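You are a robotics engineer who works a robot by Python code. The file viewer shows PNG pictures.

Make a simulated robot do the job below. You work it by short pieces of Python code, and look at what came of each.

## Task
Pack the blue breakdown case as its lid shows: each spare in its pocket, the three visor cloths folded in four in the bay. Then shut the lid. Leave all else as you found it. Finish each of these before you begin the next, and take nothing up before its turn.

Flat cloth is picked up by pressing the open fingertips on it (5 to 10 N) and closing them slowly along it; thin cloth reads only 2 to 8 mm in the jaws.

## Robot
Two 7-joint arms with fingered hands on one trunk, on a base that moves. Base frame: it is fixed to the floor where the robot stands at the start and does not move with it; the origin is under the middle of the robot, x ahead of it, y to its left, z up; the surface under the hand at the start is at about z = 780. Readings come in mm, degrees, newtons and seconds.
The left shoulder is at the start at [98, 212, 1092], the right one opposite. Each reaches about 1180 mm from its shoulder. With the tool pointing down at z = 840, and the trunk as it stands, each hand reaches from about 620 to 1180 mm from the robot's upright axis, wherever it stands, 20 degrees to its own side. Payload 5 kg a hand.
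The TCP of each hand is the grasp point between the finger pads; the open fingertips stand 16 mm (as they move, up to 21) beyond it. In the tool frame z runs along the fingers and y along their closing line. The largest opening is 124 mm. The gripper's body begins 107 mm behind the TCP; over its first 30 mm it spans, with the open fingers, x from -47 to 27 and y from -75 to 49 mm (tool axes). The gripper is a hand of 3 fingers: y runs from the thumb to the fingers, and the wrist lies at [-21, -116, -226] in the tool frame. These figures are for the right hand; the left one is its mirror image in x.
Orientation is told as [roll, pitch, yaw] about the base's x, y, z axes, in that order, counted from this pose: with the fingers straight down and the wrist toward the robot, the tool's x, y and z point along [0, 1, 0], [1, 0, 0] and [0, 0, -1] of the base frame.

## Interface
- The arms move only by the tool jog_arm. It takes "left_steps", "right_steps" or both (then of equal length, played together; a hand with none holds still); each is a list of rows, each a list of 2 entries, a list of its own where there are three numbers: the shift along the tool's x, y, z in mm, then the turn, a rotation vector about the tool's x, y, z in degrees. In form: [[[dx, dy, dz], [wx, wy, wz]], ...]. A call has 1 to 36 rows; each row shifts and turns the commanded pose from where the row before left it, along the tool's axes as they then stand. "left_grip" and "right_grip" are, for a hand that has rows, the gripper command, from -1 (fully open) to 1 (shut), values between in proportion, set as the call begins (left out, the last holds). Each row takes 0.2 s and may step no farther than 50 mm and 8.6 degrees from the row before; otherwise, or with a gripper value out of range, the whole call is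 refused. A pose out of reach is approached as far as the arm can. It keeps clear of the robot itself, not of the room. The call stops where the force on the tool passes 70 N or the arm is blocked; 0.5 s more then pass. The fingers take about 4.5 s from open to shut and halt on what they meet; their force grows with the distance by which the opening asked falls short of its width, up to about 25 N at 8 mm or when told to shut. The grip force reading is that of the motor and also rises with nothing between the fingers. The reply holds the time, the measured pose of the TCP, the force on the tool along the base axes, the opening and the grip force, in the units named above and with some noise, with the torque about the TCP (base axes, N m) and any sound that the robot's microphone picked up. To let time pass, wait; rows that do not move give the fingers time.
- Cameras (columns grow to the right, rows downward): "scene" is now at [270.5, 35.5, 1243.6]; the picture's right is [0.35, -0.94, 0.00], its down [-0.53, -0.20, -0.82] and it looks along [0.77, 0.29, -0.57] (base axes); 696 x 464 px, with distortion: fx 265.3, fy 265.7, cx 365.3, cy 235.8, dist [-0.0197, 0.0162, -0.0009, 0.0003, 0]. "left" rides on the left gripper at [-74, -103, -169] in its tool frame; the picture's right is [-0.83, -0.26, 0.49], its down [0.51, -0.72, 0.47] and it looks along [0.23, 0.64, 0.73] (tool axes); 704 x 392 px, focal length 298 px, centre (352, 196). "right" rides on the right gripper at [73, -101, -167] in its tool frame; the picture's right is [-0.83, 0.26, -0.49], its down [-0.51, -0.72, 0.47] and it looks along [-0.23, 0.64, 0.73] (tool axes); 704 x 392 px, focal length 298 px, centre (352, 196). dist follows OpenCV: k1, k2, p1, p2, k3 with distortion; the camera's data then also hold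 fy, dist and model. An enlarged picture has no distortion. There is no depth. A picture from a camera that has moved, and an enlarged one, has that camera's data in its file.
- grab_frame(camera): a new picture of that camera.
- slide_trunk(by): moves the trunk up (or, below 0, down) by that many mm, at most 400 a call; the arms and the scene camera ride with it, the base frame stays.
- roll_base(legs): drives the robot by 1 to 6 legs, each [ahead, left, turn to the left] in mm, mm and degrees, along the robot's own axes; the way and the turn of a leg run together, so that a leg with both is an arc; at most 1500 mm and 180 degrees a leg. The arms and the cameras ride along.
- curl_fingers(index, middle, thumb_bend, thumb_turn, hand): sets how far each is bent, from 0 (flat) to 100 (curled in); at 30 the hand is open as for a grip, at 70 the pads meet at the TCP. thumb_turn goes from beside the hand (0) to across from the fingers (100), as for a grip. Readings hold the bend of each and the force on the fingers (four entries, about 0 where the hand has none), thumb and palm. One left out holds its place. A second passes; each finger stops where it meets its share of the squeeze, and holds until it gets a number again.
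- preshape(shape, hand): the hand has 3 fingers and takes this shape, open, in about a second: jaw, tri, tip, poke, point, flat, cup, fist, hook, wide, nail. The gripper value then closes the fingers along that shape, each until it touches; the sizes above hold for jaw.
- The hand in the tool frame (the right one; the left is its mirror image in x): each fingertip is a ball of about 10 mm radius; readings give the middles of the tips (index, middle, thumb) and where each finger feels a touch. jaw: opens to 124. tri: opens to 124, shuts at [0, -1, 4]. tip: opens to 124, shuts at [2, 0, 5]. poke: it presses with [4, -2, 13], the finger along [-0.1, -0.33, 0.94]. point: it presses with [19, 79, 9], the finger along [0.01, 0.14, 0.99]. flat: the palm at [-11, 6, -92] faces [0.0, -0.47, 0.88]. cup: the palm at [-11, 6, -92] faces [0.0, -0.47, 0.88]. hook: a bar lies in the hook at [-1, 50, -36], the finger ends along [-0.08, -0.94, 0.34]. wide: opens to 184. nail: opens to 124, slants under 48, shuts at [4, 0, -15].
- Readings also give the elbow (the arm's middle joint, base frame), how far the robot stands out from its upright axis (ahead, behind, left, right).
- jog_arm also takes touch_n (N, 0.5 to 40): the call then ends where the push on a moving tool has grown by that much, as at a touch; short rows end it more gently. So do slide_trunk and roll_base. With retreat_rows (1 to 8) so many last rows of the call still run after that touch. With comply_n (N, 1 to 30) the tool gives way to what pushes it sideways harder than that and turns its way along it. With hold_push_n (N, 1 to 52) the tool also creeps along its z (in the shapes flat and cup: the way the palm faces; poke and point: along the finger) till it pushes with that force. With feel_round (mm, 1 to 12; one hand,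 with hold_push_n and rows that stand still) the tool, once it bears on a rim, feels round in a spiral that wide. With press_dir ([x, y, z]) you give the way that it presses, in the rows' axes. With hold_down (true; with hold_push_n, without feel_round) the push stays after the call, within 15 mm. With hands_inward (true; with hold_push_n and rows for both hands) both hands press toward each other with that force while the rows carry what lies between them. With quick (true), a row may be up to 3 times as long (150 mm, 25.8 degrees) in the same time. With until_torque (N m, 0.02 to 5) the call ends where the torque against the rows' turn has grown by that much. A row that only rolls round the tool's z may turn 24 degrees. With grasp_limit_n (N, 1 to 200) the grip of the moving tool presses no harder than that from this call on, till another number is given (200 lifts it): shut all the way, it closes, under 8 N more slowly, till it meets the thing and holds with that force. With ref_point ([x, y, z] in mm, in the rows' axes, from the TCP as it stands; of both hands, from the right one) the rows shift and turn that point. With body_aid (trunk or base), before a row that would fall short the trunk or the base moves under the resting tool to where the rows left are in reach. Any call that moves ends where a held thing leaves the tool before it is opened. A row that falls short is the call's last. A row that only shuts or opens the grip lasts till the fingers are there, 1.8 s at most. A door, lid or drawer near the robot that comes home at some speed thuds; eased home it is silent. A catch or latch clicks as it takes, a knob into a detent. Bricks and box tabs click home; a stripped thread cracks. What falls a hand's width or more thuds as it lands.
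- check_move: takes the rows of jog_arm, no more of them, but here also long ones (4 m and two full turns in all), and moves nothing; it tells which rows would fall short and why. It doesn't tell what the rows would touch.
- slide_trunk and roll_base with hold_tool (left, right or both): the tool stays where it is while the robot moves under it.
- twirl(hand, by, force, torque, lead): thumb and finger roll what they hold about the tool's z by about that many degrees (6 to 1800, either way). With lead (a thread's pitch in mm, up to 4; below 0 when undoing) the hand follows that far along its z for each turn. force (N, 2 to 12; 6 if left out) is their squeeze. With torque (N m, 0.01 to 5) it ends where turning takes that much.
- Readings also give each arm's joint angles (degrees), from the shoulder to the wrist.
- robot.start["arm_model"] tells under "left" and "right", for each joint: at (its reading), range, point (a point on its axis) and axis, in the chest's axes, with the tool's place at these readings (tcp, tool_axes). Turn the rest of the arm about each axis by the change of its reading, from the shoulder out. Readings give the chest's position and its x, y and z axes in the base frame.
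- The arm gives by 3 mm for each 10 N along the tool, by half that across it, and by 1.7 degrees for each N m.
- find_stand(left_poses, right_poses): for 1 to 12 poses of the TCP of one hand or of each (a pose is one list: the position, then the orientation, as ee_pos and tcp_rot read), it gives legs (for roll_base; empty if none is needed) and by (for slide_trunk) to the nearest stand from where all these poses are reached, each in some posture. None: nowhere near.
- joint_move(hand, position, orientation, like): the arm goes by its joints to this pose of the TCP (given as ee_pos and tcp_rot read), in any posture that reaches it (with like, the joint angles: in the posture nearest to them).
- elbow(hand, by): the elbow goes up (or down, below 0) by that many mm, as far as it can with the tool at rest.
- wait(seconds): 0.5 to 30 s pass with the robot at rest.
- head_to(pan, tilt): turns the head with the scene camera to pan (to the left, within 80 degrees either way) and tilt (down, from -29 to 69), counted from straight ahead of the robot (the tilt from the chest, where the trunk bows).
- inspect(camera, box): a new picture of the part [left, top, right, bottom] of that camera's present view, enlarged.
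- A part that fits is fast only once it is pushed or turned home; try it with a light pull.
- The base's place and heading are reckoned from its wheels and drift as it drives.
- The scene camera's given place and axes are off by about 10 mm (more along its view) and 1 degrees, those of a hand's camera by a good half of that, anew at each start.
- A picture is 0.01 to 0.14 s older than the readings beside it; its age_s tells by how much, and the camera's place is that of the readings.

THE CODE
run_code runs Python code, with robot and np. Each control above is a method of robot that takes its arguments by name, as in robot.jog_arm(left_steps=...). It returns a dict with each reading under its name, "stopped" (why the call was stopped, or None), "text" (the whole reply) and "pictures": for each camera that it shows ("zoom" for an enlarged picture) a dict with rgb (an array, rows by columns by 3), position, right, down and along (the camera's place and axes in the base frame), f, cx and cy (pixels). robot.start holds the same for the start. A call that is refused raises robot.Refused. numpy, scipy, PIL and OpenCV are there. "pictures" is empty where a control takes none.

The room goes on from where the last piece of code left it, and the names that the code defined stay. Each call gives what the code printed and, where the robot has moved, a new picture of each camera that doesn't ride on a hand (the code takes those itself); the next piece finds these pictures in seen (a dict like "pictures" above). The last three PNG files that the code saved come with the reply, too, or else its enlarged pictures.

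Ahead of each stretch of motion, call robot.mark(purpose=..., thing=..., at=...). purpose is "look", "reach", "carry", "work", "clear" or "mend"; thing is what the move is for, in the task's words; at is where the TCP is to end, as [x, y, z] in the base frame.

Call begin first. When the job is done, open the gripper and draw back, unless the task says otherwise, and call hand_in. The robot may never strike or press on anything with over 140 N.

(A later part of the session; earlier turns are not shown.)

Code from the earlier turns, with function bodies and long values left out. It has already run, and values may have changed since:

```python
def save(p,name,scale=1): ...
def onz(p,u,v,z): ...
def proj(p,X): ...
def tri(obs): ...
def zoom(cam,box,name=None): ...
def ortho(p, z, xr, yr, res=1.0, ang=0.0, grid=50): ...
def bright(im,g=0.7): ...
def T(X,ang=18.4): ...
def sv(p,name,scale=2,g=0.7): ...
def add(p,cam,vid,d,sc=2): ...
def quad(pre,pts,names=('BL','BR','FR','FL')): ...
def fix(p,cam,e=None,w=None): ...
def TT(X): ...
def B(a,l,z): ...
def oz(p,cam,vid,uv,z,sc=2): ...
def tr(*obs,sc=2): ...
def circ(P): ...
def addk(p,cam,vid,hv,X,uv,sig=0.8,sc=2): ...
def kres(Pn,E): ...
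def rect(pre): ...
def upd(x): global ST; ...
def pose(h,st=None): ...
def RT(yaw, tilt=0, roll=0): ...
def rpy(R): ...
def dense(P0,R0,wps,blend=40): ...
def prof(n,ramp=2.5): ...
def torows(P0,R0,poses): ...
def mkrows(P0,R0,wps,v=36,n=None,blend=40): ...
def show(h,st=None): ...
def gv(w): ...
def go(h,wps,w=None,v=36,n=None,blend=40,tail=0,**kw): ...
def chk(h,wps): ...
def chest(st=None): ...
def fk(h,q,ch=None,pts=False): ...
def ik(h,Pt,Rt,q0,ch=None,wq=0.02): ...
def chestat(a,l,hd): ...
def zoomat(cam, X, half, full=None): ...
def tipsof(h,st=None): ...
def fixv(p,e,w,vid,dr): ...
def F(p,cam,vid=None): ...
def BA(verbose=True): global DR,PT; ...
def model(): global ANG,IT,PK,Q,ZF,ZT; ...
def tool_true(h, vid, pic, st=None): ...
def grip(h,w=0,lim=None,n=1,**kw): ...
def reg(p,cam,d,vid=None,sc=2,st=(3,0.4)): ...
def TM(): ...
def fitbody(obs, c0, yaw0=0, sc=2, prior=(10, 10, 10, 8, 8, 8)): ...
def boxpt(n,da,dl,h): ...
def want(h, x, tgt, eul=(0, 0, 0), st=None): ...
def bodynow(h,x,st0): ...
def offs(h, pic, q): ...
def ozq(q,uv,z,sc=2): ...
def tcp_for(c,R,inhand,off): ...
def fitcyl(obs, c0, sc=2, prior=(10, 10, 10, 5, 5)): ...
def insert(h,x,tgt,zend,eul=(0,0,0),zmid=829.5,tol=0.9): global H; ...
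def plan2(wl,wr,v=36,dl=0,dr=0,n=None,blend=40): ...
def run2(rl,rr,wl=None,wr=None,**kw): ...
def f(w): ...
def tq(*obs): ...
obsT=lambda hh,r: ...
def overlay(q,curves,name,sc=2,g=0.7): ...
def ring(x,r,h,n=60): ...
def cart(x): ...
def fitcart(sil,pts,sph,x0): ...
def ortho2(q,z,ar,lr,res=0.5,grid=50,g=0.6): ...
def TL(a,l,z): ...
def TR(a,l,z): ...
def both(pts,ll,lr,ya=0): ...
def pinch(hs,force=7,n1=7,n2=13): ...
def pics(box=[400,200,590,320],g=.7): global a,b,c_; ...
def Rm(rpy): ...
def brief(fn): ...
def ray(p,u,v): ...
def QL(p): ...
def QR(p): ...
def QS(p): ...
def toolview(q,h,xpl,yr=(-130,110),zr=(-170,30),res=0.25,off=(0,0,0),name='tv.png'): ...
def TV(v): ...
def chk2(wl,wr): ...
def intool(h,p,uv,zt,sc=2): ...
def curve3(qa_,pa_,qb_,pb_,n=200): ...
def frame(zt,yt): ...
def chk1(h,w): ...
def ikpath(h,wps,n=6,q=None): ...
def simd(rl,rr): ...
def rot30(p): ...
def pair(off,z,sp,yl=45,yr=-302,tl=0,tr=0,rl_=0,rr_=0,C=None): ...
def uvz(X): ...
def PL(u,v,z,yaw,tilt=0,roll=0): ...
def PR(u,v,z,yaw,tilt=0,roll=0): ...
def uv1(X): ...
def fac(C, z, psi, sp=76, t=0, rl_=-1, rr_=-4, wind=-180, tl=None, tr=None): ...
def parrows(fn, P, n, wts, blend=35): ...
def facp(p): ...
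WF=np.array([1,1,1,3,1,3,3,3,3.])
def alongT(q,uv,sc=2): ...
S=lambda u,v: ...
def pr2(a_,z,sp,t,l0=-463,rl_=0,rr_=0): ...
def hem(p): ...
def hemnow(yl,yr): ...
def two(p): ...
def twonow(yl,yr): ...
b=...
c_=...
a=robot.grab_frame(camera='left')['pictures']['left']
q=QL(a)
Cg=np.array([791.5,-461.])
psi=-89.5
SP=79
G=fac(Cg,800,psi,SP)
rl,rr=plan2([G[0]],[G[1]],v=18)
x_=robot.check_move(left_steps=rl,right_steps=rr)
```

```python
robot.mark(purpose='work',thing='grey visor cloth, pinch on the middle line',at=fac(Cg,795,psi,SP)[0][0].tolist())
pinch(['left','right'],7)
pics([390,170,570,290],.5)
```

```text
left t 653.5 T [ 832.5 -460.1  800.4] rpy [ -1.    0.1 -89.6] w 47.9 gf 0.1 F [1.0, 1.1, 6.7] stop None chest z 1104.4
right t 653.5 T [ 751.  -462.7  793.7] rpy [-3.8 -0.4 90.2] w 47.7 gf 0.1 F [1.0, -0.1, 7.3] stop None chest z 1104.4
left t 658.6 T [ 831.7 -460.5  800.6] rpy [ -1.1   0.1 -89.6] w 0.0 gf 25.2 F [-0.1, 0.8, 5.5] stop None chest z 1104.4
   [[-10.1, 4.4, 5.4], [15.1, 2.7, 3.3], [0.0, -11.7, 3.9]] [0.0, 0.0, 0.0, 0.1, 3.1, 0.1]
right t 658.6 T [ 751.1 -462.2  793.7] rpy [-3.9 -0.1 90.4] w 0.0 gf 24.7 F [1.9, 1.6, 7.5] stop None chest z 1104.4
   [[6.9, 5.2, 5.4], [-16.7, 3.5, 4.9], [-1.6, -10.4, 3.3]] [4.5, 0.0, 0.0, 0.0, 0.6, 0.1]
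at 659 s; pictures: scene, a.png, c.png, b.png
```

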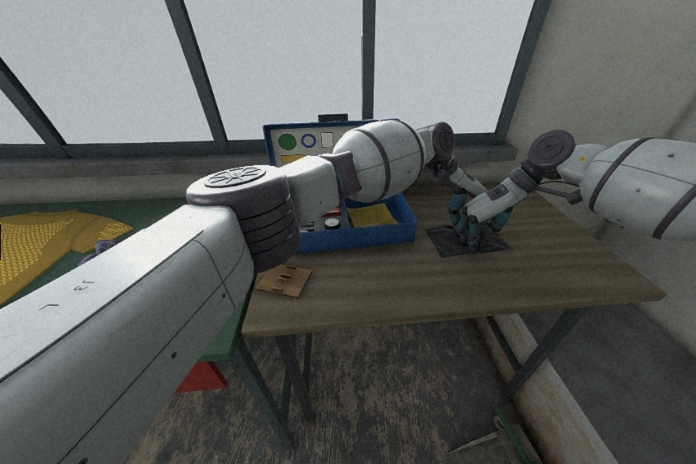

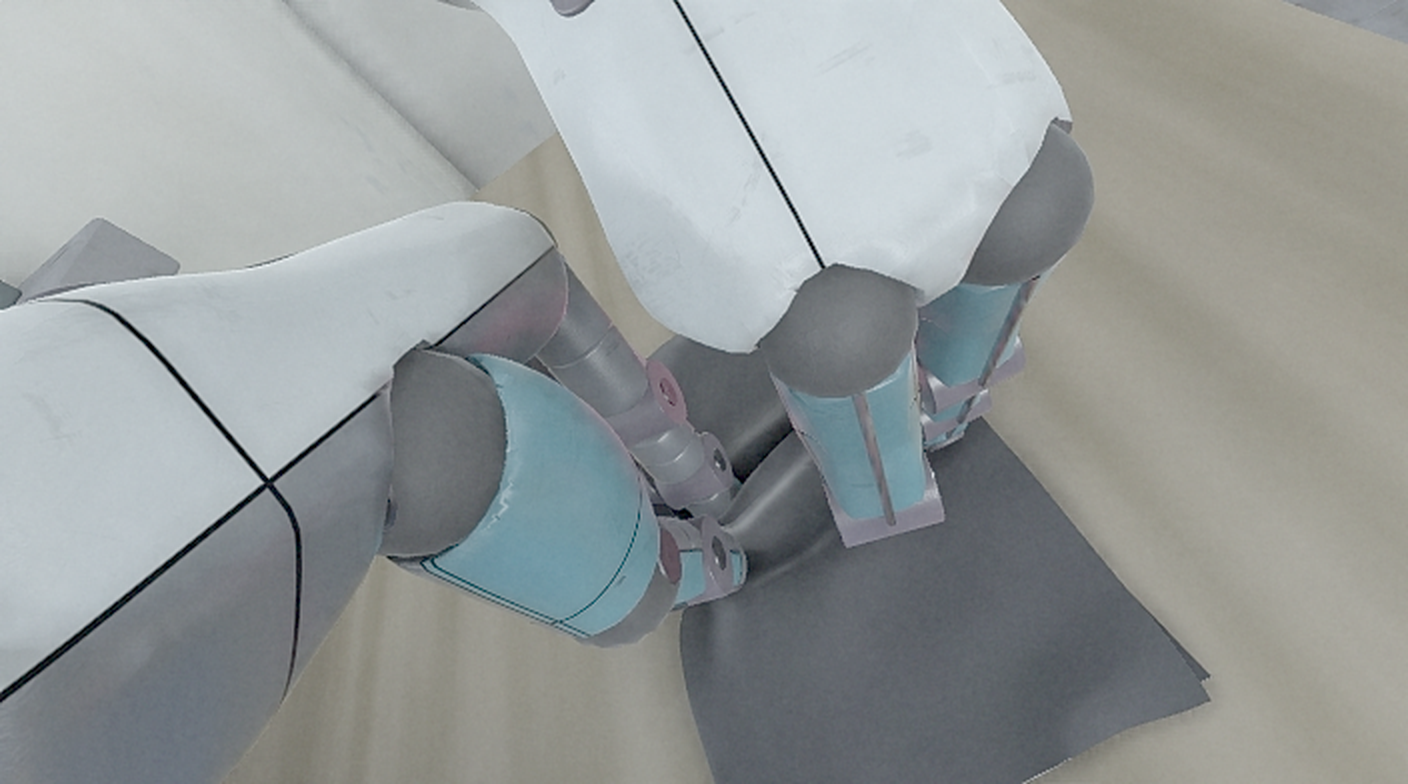

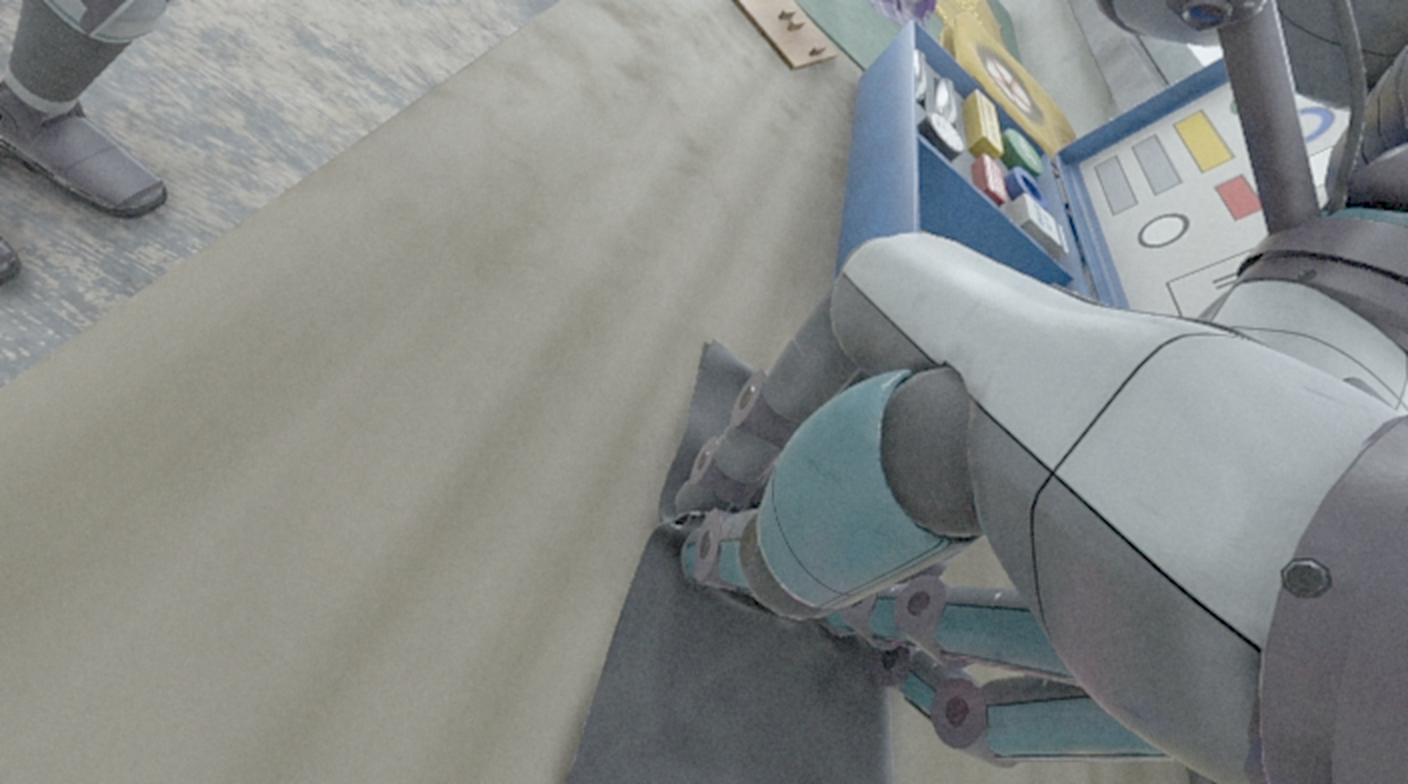

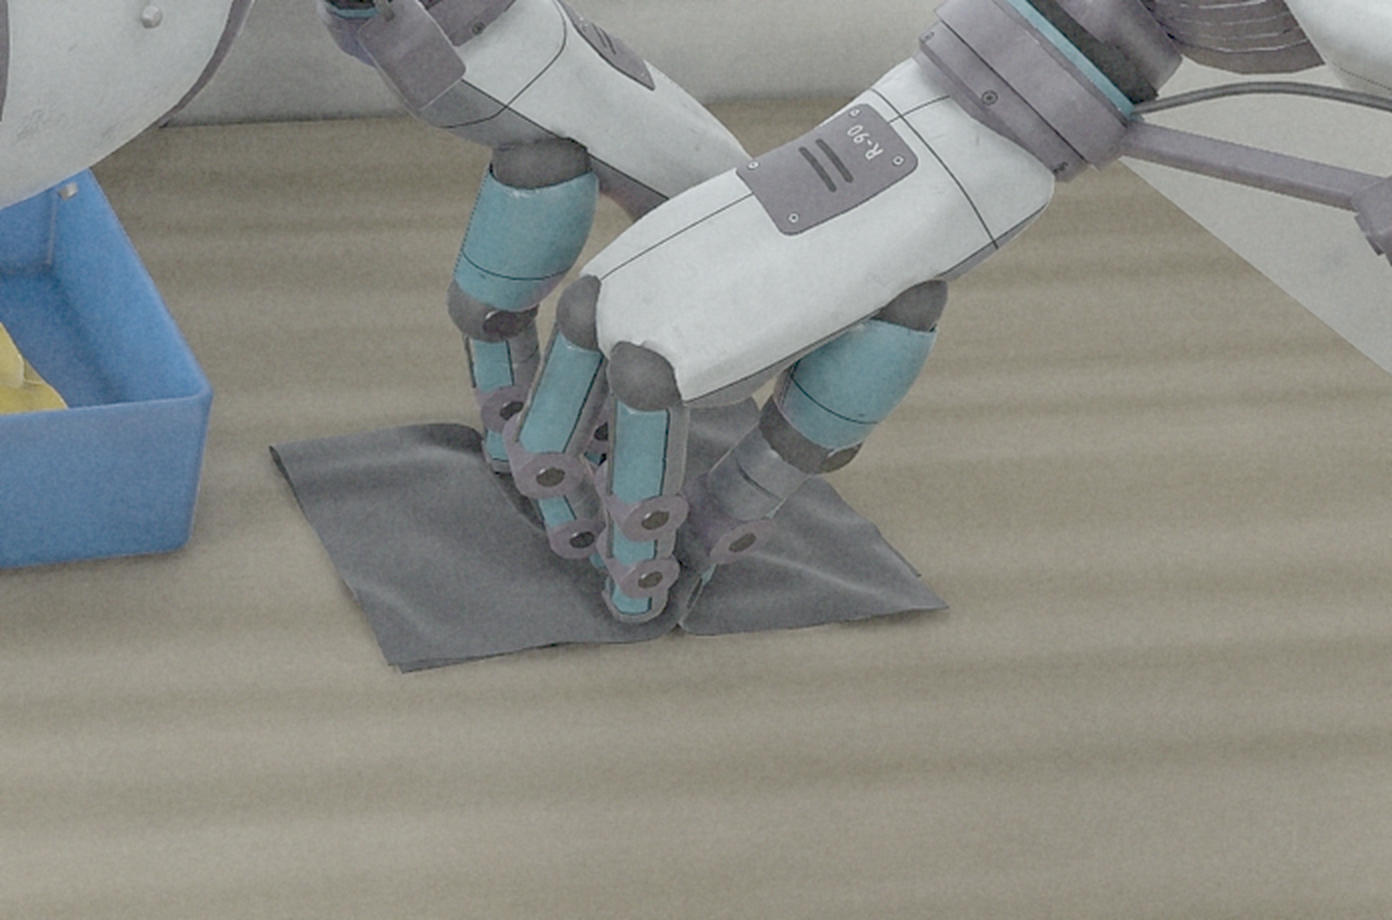

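```python
C=Cg
Pf=[[*C,795,psi,SP,0,0,-1,-4],[*C,890,psi,SP,0,0,-1,-4],[C[0]+15,C[1]+12,930,psi+.5,SP,0,0,-1,-4],[875,-385,927,-87,SP,0,0,1,-5]]
rl,rr=parrows(facp,Pf,17,WF)
x_=robot.check_move(left_steps=rl,right_steps=rr);print(x_['text'][:200])
if x_['text'].startswith('every'):
    robot.mark(purpose='carry',thing='grey visor cloth, folded in four, to the bay',at=facp(Pf[-1])[0][0].tolist())
    run2(rl,rr)
    pics([340,130,520,250],.5)
```

```text
every row is in reach
left fingertips at the last pose, as now bent (base frame): [[971.0, -176.0, 922.0], [994.0, -166.0, 924.0], [976.0, -157.0, 924.0]]
right fingertips at the last pose, as now ben
left t 662.3 T [ 915.5 -383.9  927.7] rpy [  1.   -0.2 -86.9] w 0.0 gf 25.0 F [-3.8, -2.5, -0.1] stop None chest z 1103.0
right t 662.3 T [ 835.6 -391.   920.5] rpy [-4.7 -0.3 92.7] w 0.0 gf 24.5 F [5.1, 3.8, -1.0] stop None chest z 1103.0
at 663 s; pictures: scene, a.png, c.png, b.png
```

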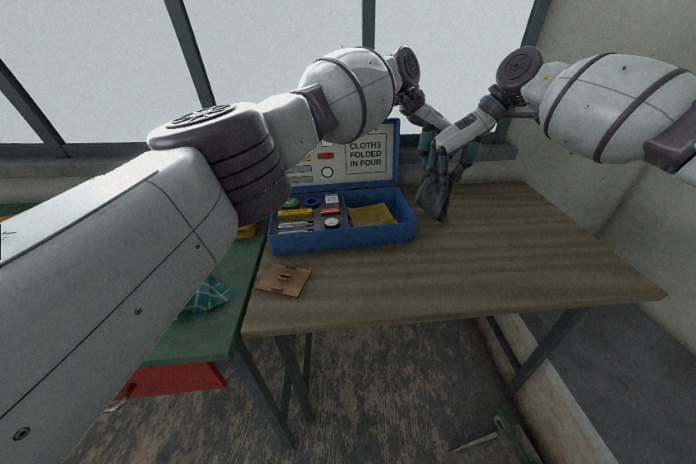

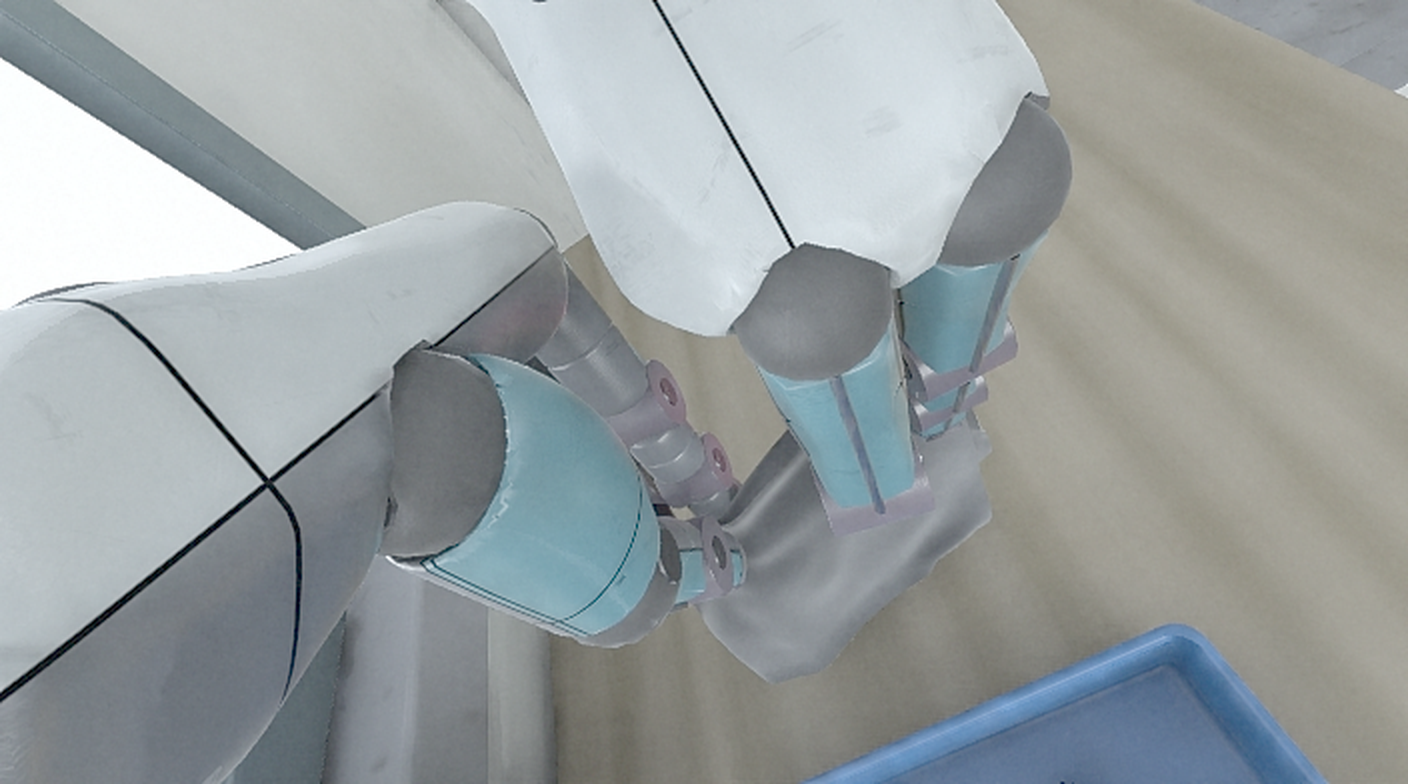

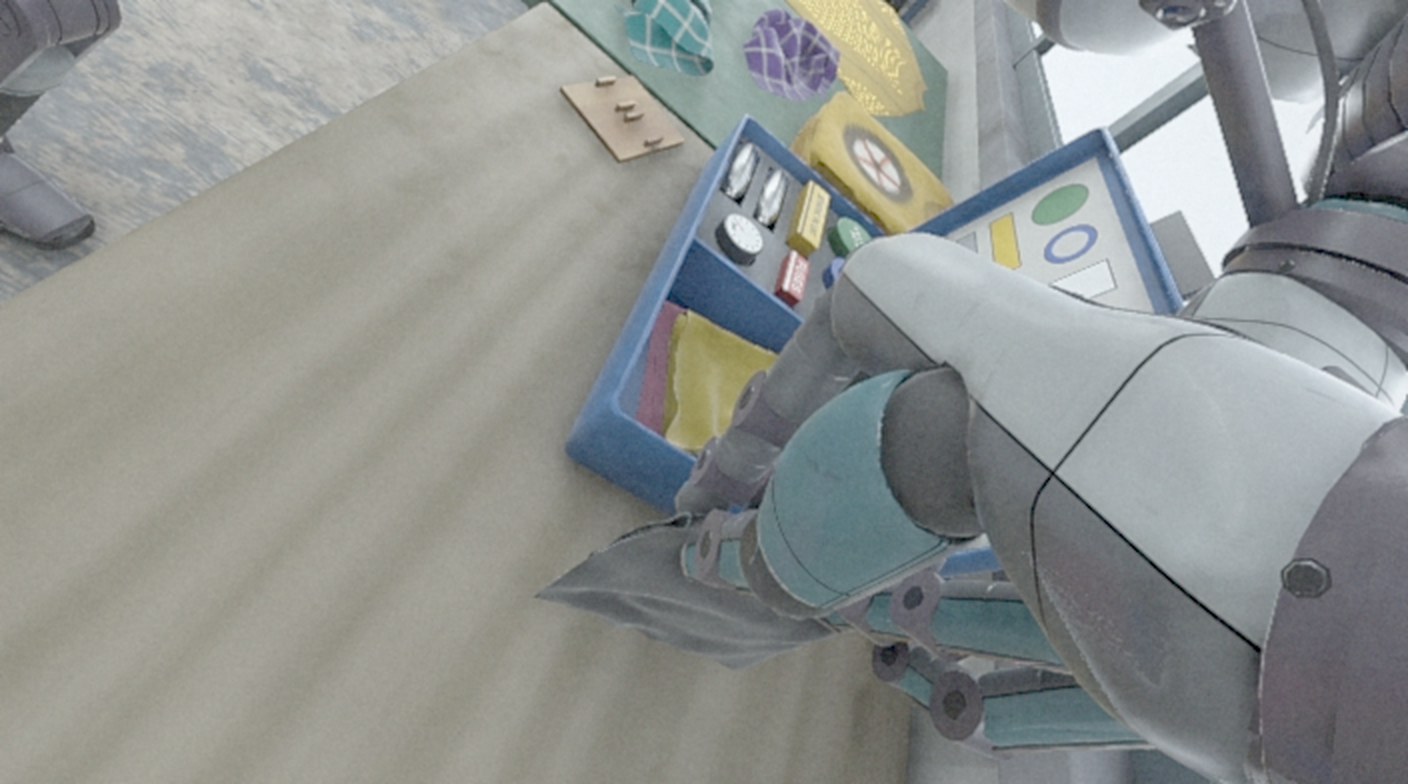

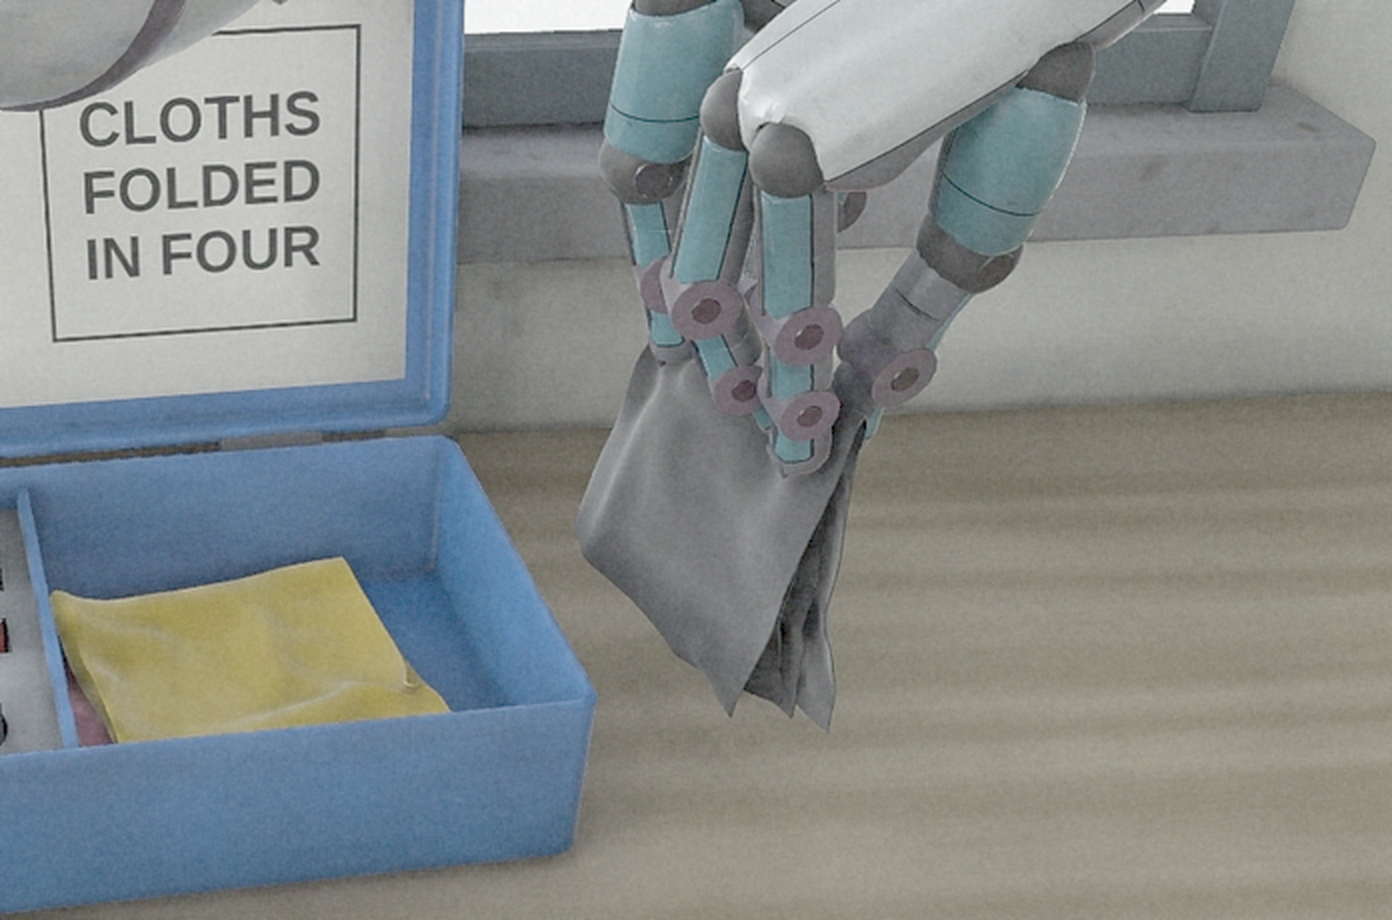

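```python
Pf=[[875,-385,922,-87,79,0,0,1,-5],[877,-345,902,-87,77.5,0,0,1,-5],[879,-298,883,-87,77,-2,2,1,-5],[879,-250,853,-87,76.5,-6,6,1,-5],[879,-221,835,-87,76.5,-12,12,1,-5],[879,-194,830,-87,76.5,-17,17,1,-5]]
rl,rr=parrows(facp,Pf,20,WF)
x_=robot.check_move(left_steps=rl,right_steps=rr);print(x_['text'][:200])
if x_['text'].startswith('every'):
    robot.mark(purpose='carry',thing='grey visor cloth, folded in four, into the bay',at=facp(Pf[-1])[0][0].tolist())
    run2(rl,rr)
    pics([310,150,460,250],.5)
```

```text
every row is in reach
left fingertips at the last pose, as now bent (base frame): [[932.0, 15.0, 829.0], [955.0, 24.0, 832.0], [937.0, 33.0, 836.0]]
right fingertips at the last pose, as now bent (bas
left t 667.0 T [ 919.6 -190.4  835.8] rpy [  0.9  17.2 -87.1] w 0.0 gf 25.6 F [-2.7, -1.9, -0.9] stop None chest z 1102.7
right t 667.0 T [ 839.9 -198.6  829.1] rpy [ -5.4 -16.7  93.5] w 0.0 gf 25.2 F [3.8, 3.1, -0.5] stop None chest z 1102.7
at 667 s; pictures: scene, a.png, c.png, b.png
```

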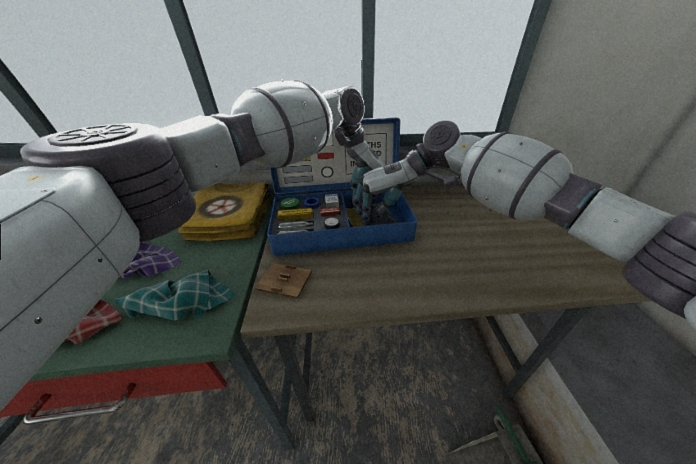

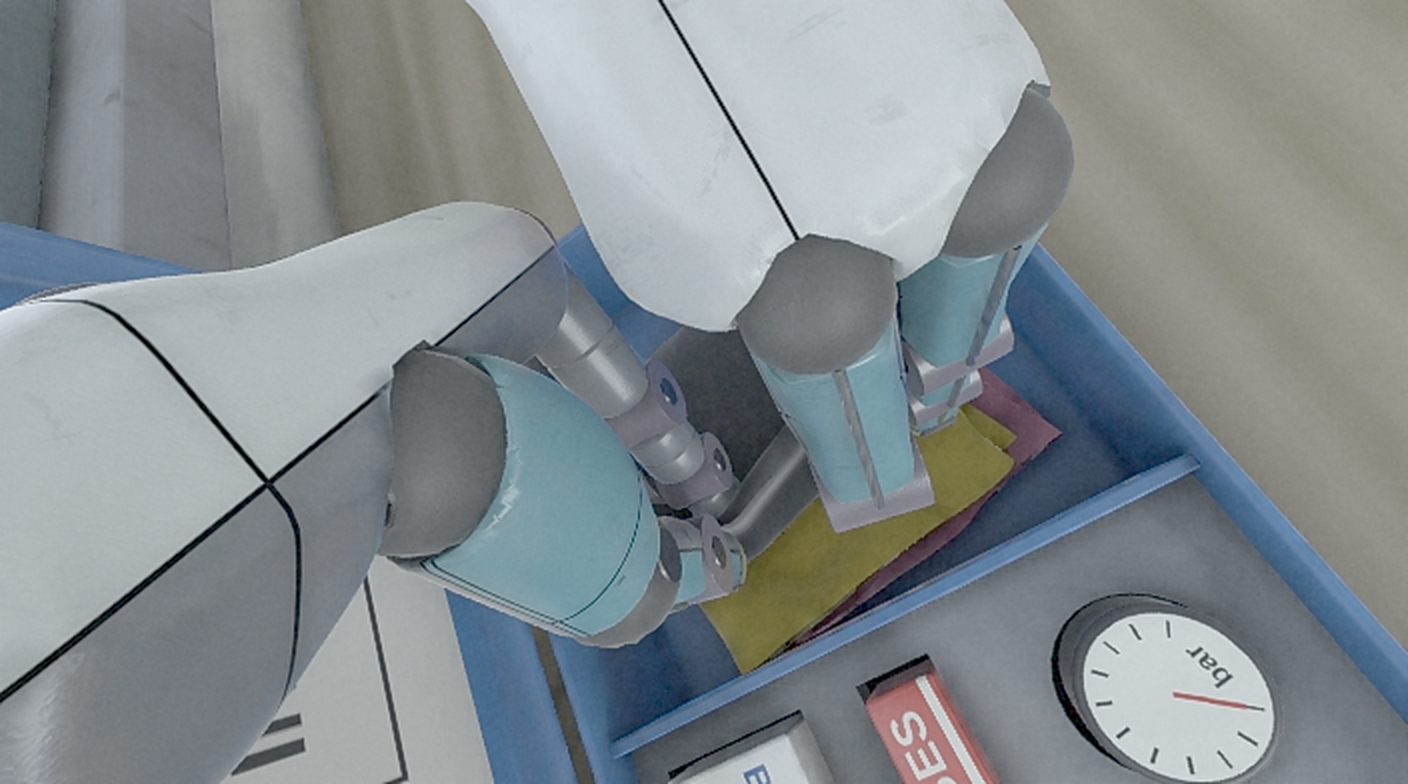

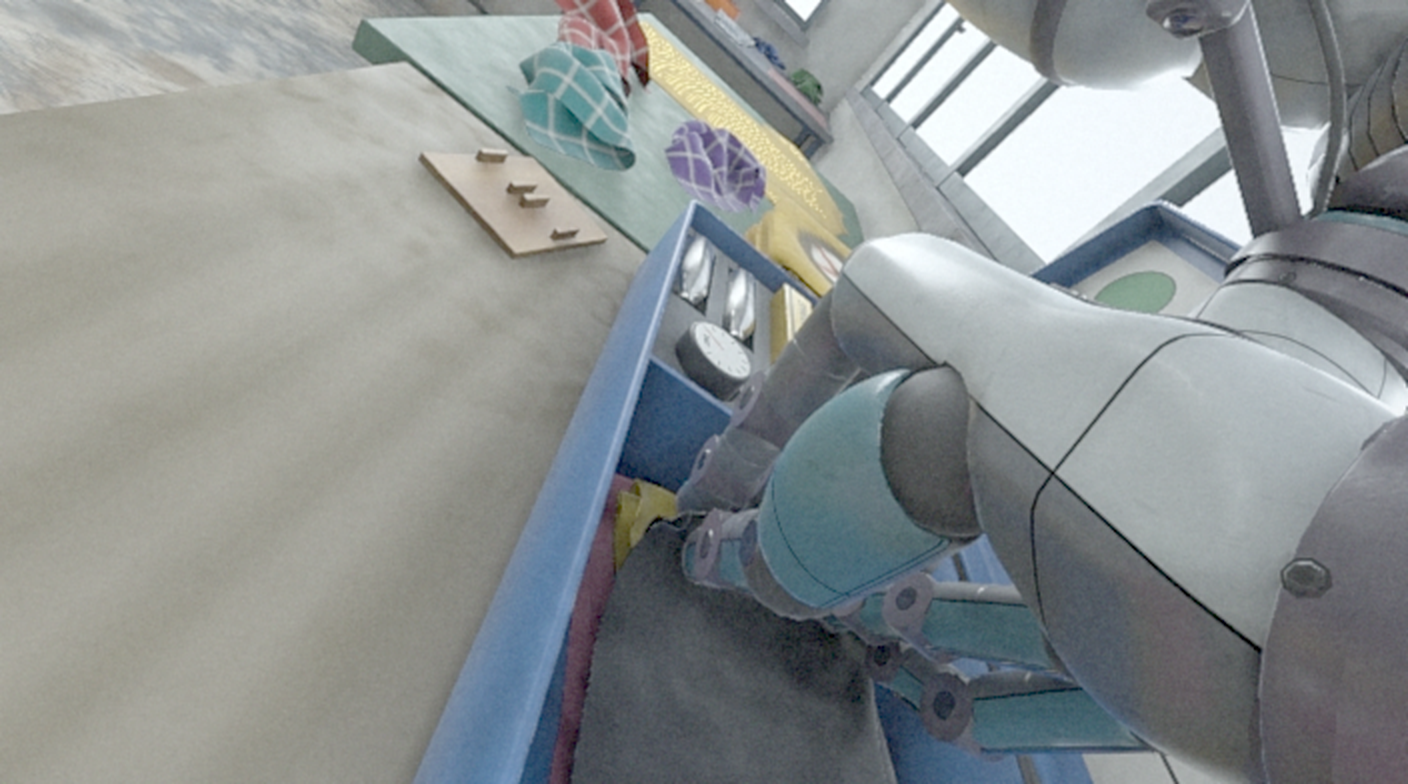

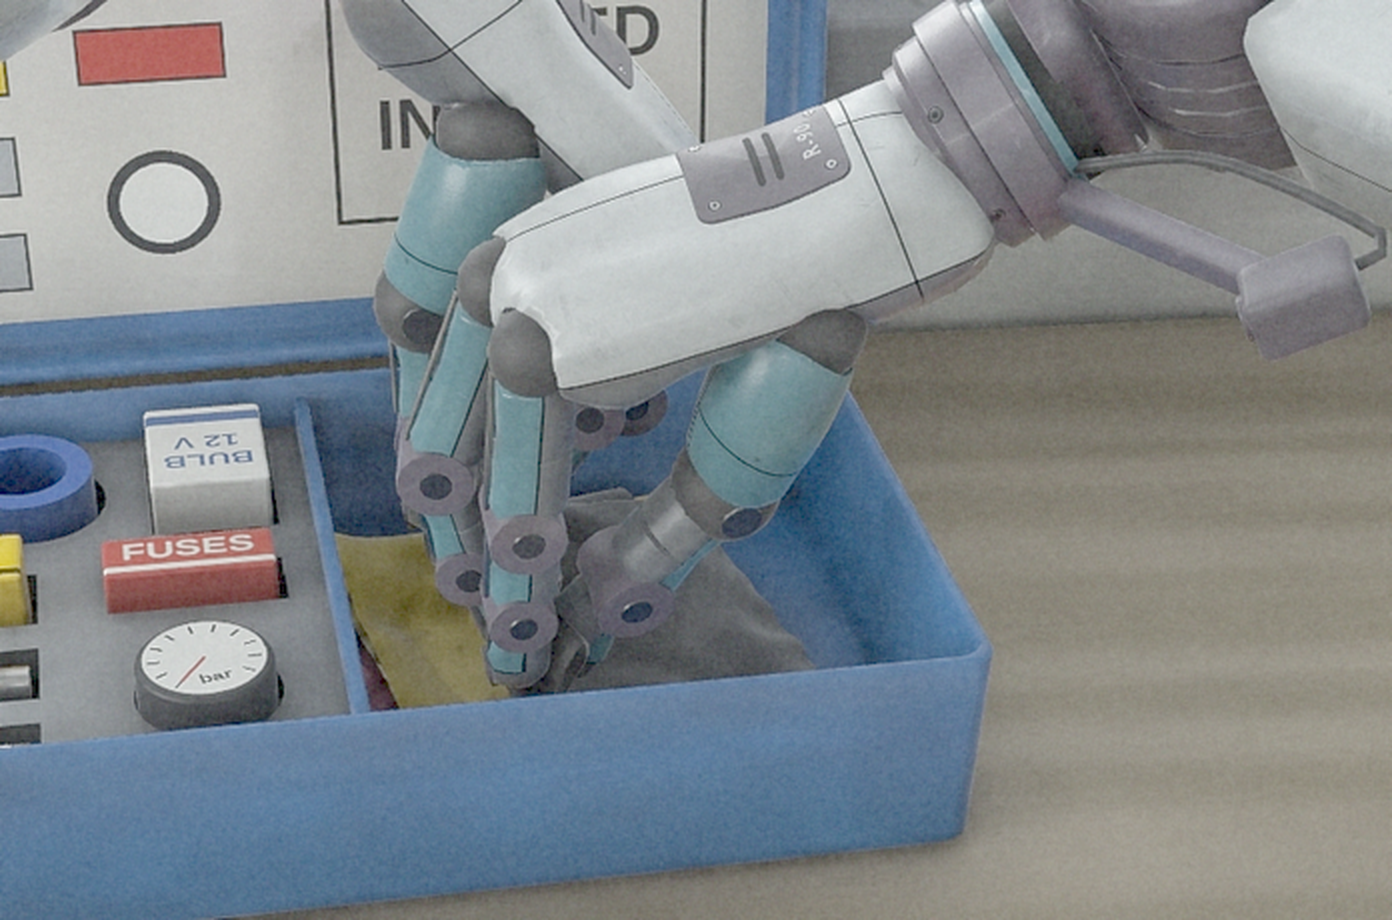

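```python
P0=[879,-194,830,-87,76.5,-17,17,1,-5]
P1=[879,-188,833,-87,77,-17,17,1,-5]
rl,rr=parrows(facp,[P0,P1],6,WF)
robot.mark(purpose='clear',thing='grey visor cloth',at=facp([862,-190,935,-87,84,-10,10,1,-5])[0][0].tolist())
run2(rl,rr,24,24)
Pf=[P1,[879,-183,853,-87,77,-17,17,1,-5],[877,-179,876,-87,78,-16,16,1,-5],[862,-190,938,-87,86,-10,10,1,-5]]
rl,rr=parrows(facp,Pf,11,WF)
run2(rl,rr)
pics([310,150,460,250],.5)
```

```text
left t 669.0 T [ 920.7 -184.2  838.9] rpy [  1.1  17.2 -87.1] w 23.7 gf 0.0 F [0.2, 1.3, -0.5] stop None chest z 1102.7
right t 669.0 T [ 839.  -192.8  832.4] rpy [ -4.9 -16.8  92.8] w 25.6 gf 0.1 F [0.9, 0.7, -0.8] stop None chest z 1102.7
left t 671.6 T [ 906.  -187.   944.3] rpy [  1.    9.7 -87.3] w 23.7 gf 0.1 F [0.1, 1.4, -0.7] stop None chest z 1103.7
right t 671.6 T [ 818.2 -194.4  937.8] rpy [ -4.9 -10.5  92.7] w 25.6 gf 0.0 F [0.6, 0.4, -0.7] stop None chest z 1103.7
at 672 s; pictures: scene, a.png, c.png, b.png
```

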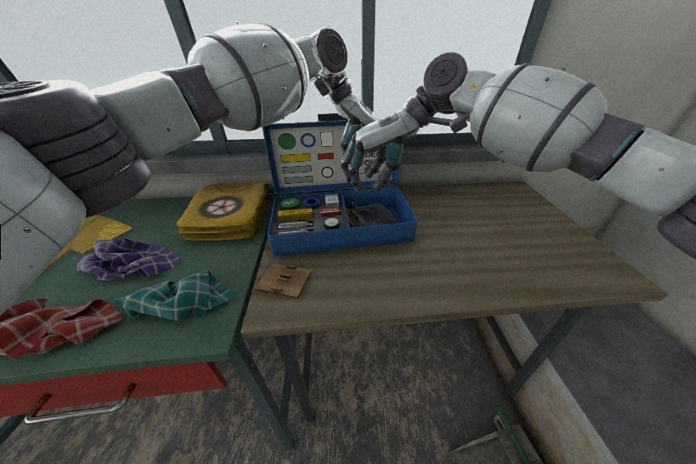

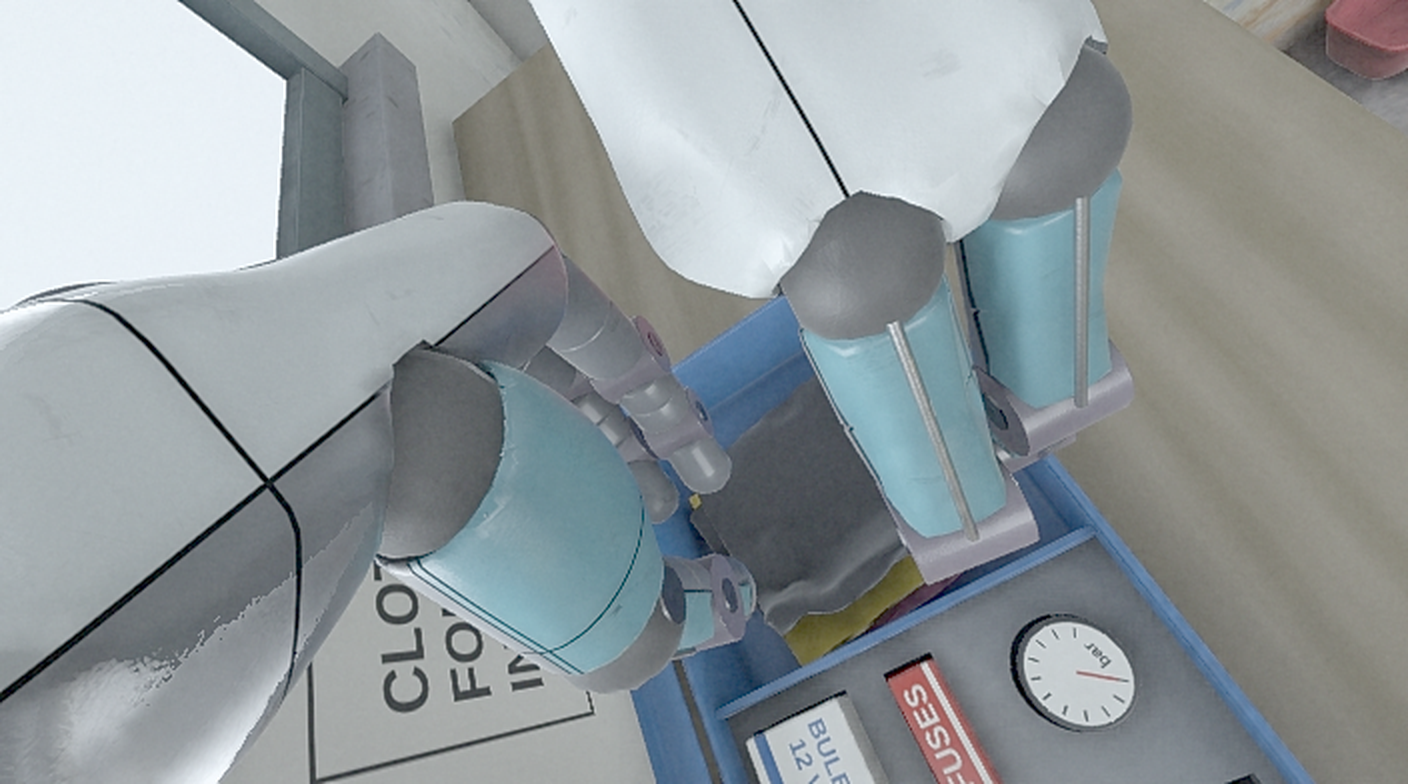

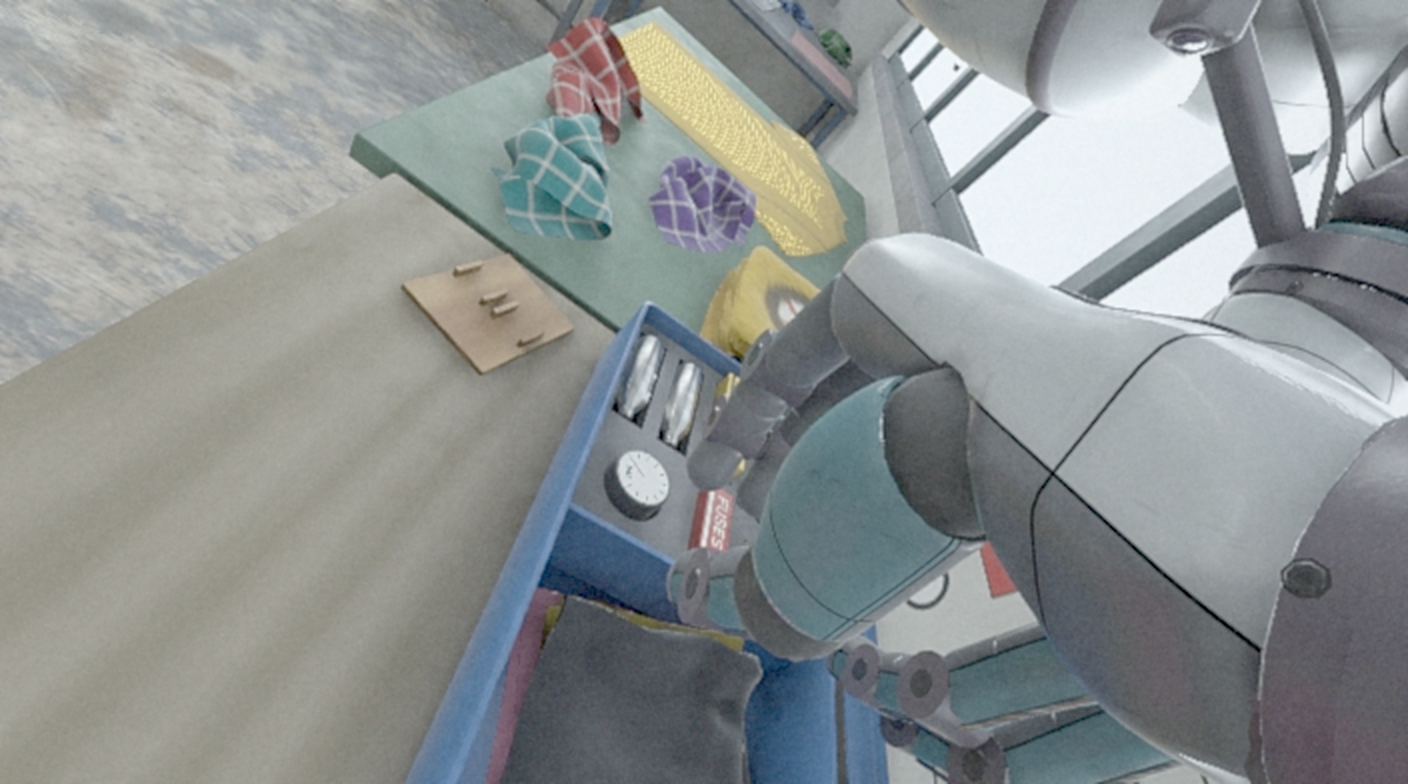

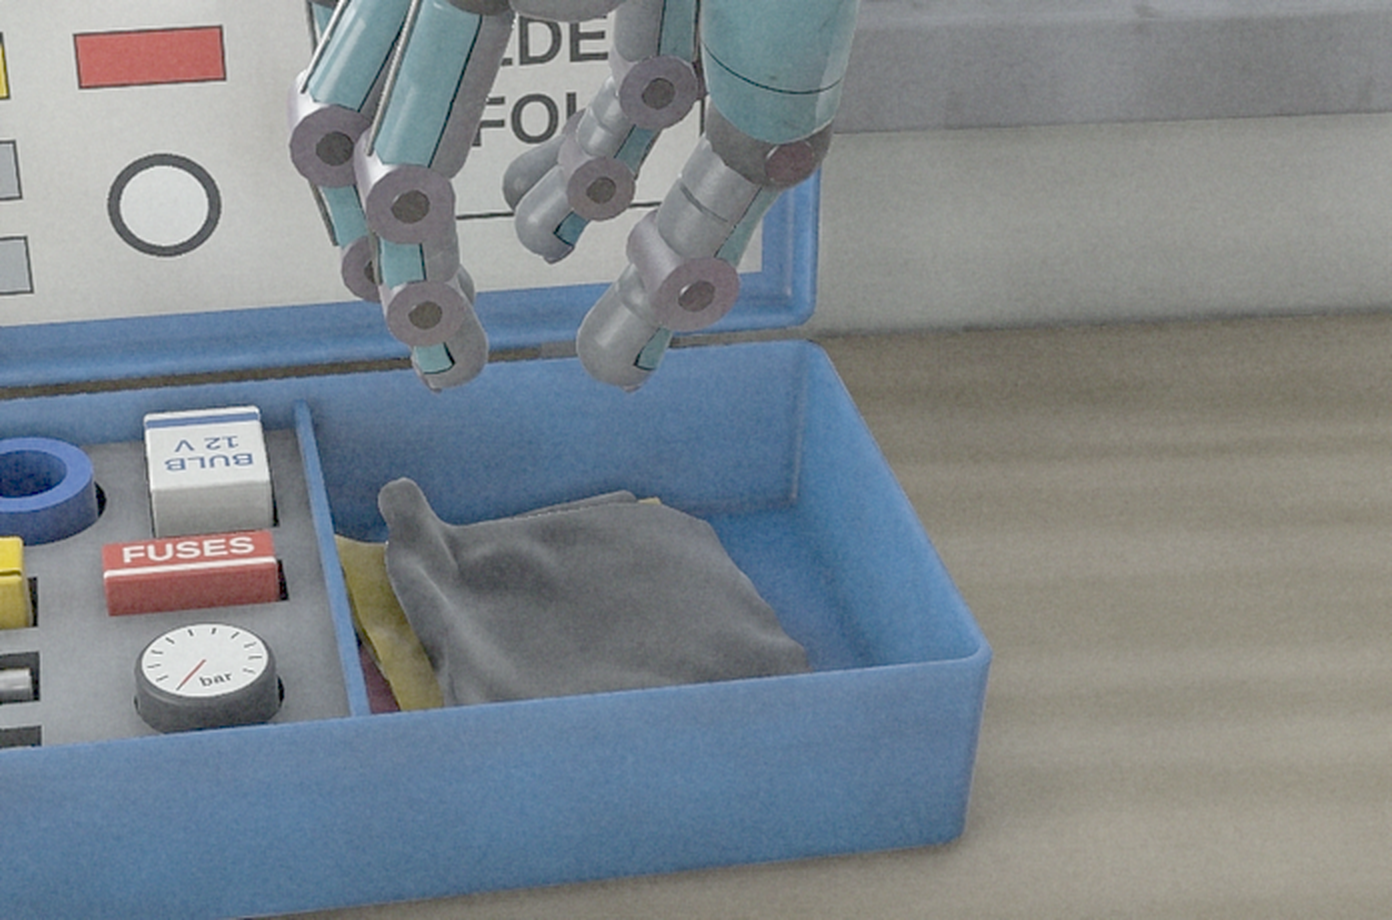

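```python
zl=zoom('left',[300,170,500,350]);sv(zl,'zl.png',2,.5)
zr=zoom('right',[230,270,450,392]);sv(zr,'zr.png',2,.5)
zs=zoom('scene',[250,100,410,200]);sv(zs,'zs.png',2,.5)
```

```text
at 672 s; pictures: zl.png, zr.png, zs.png
```

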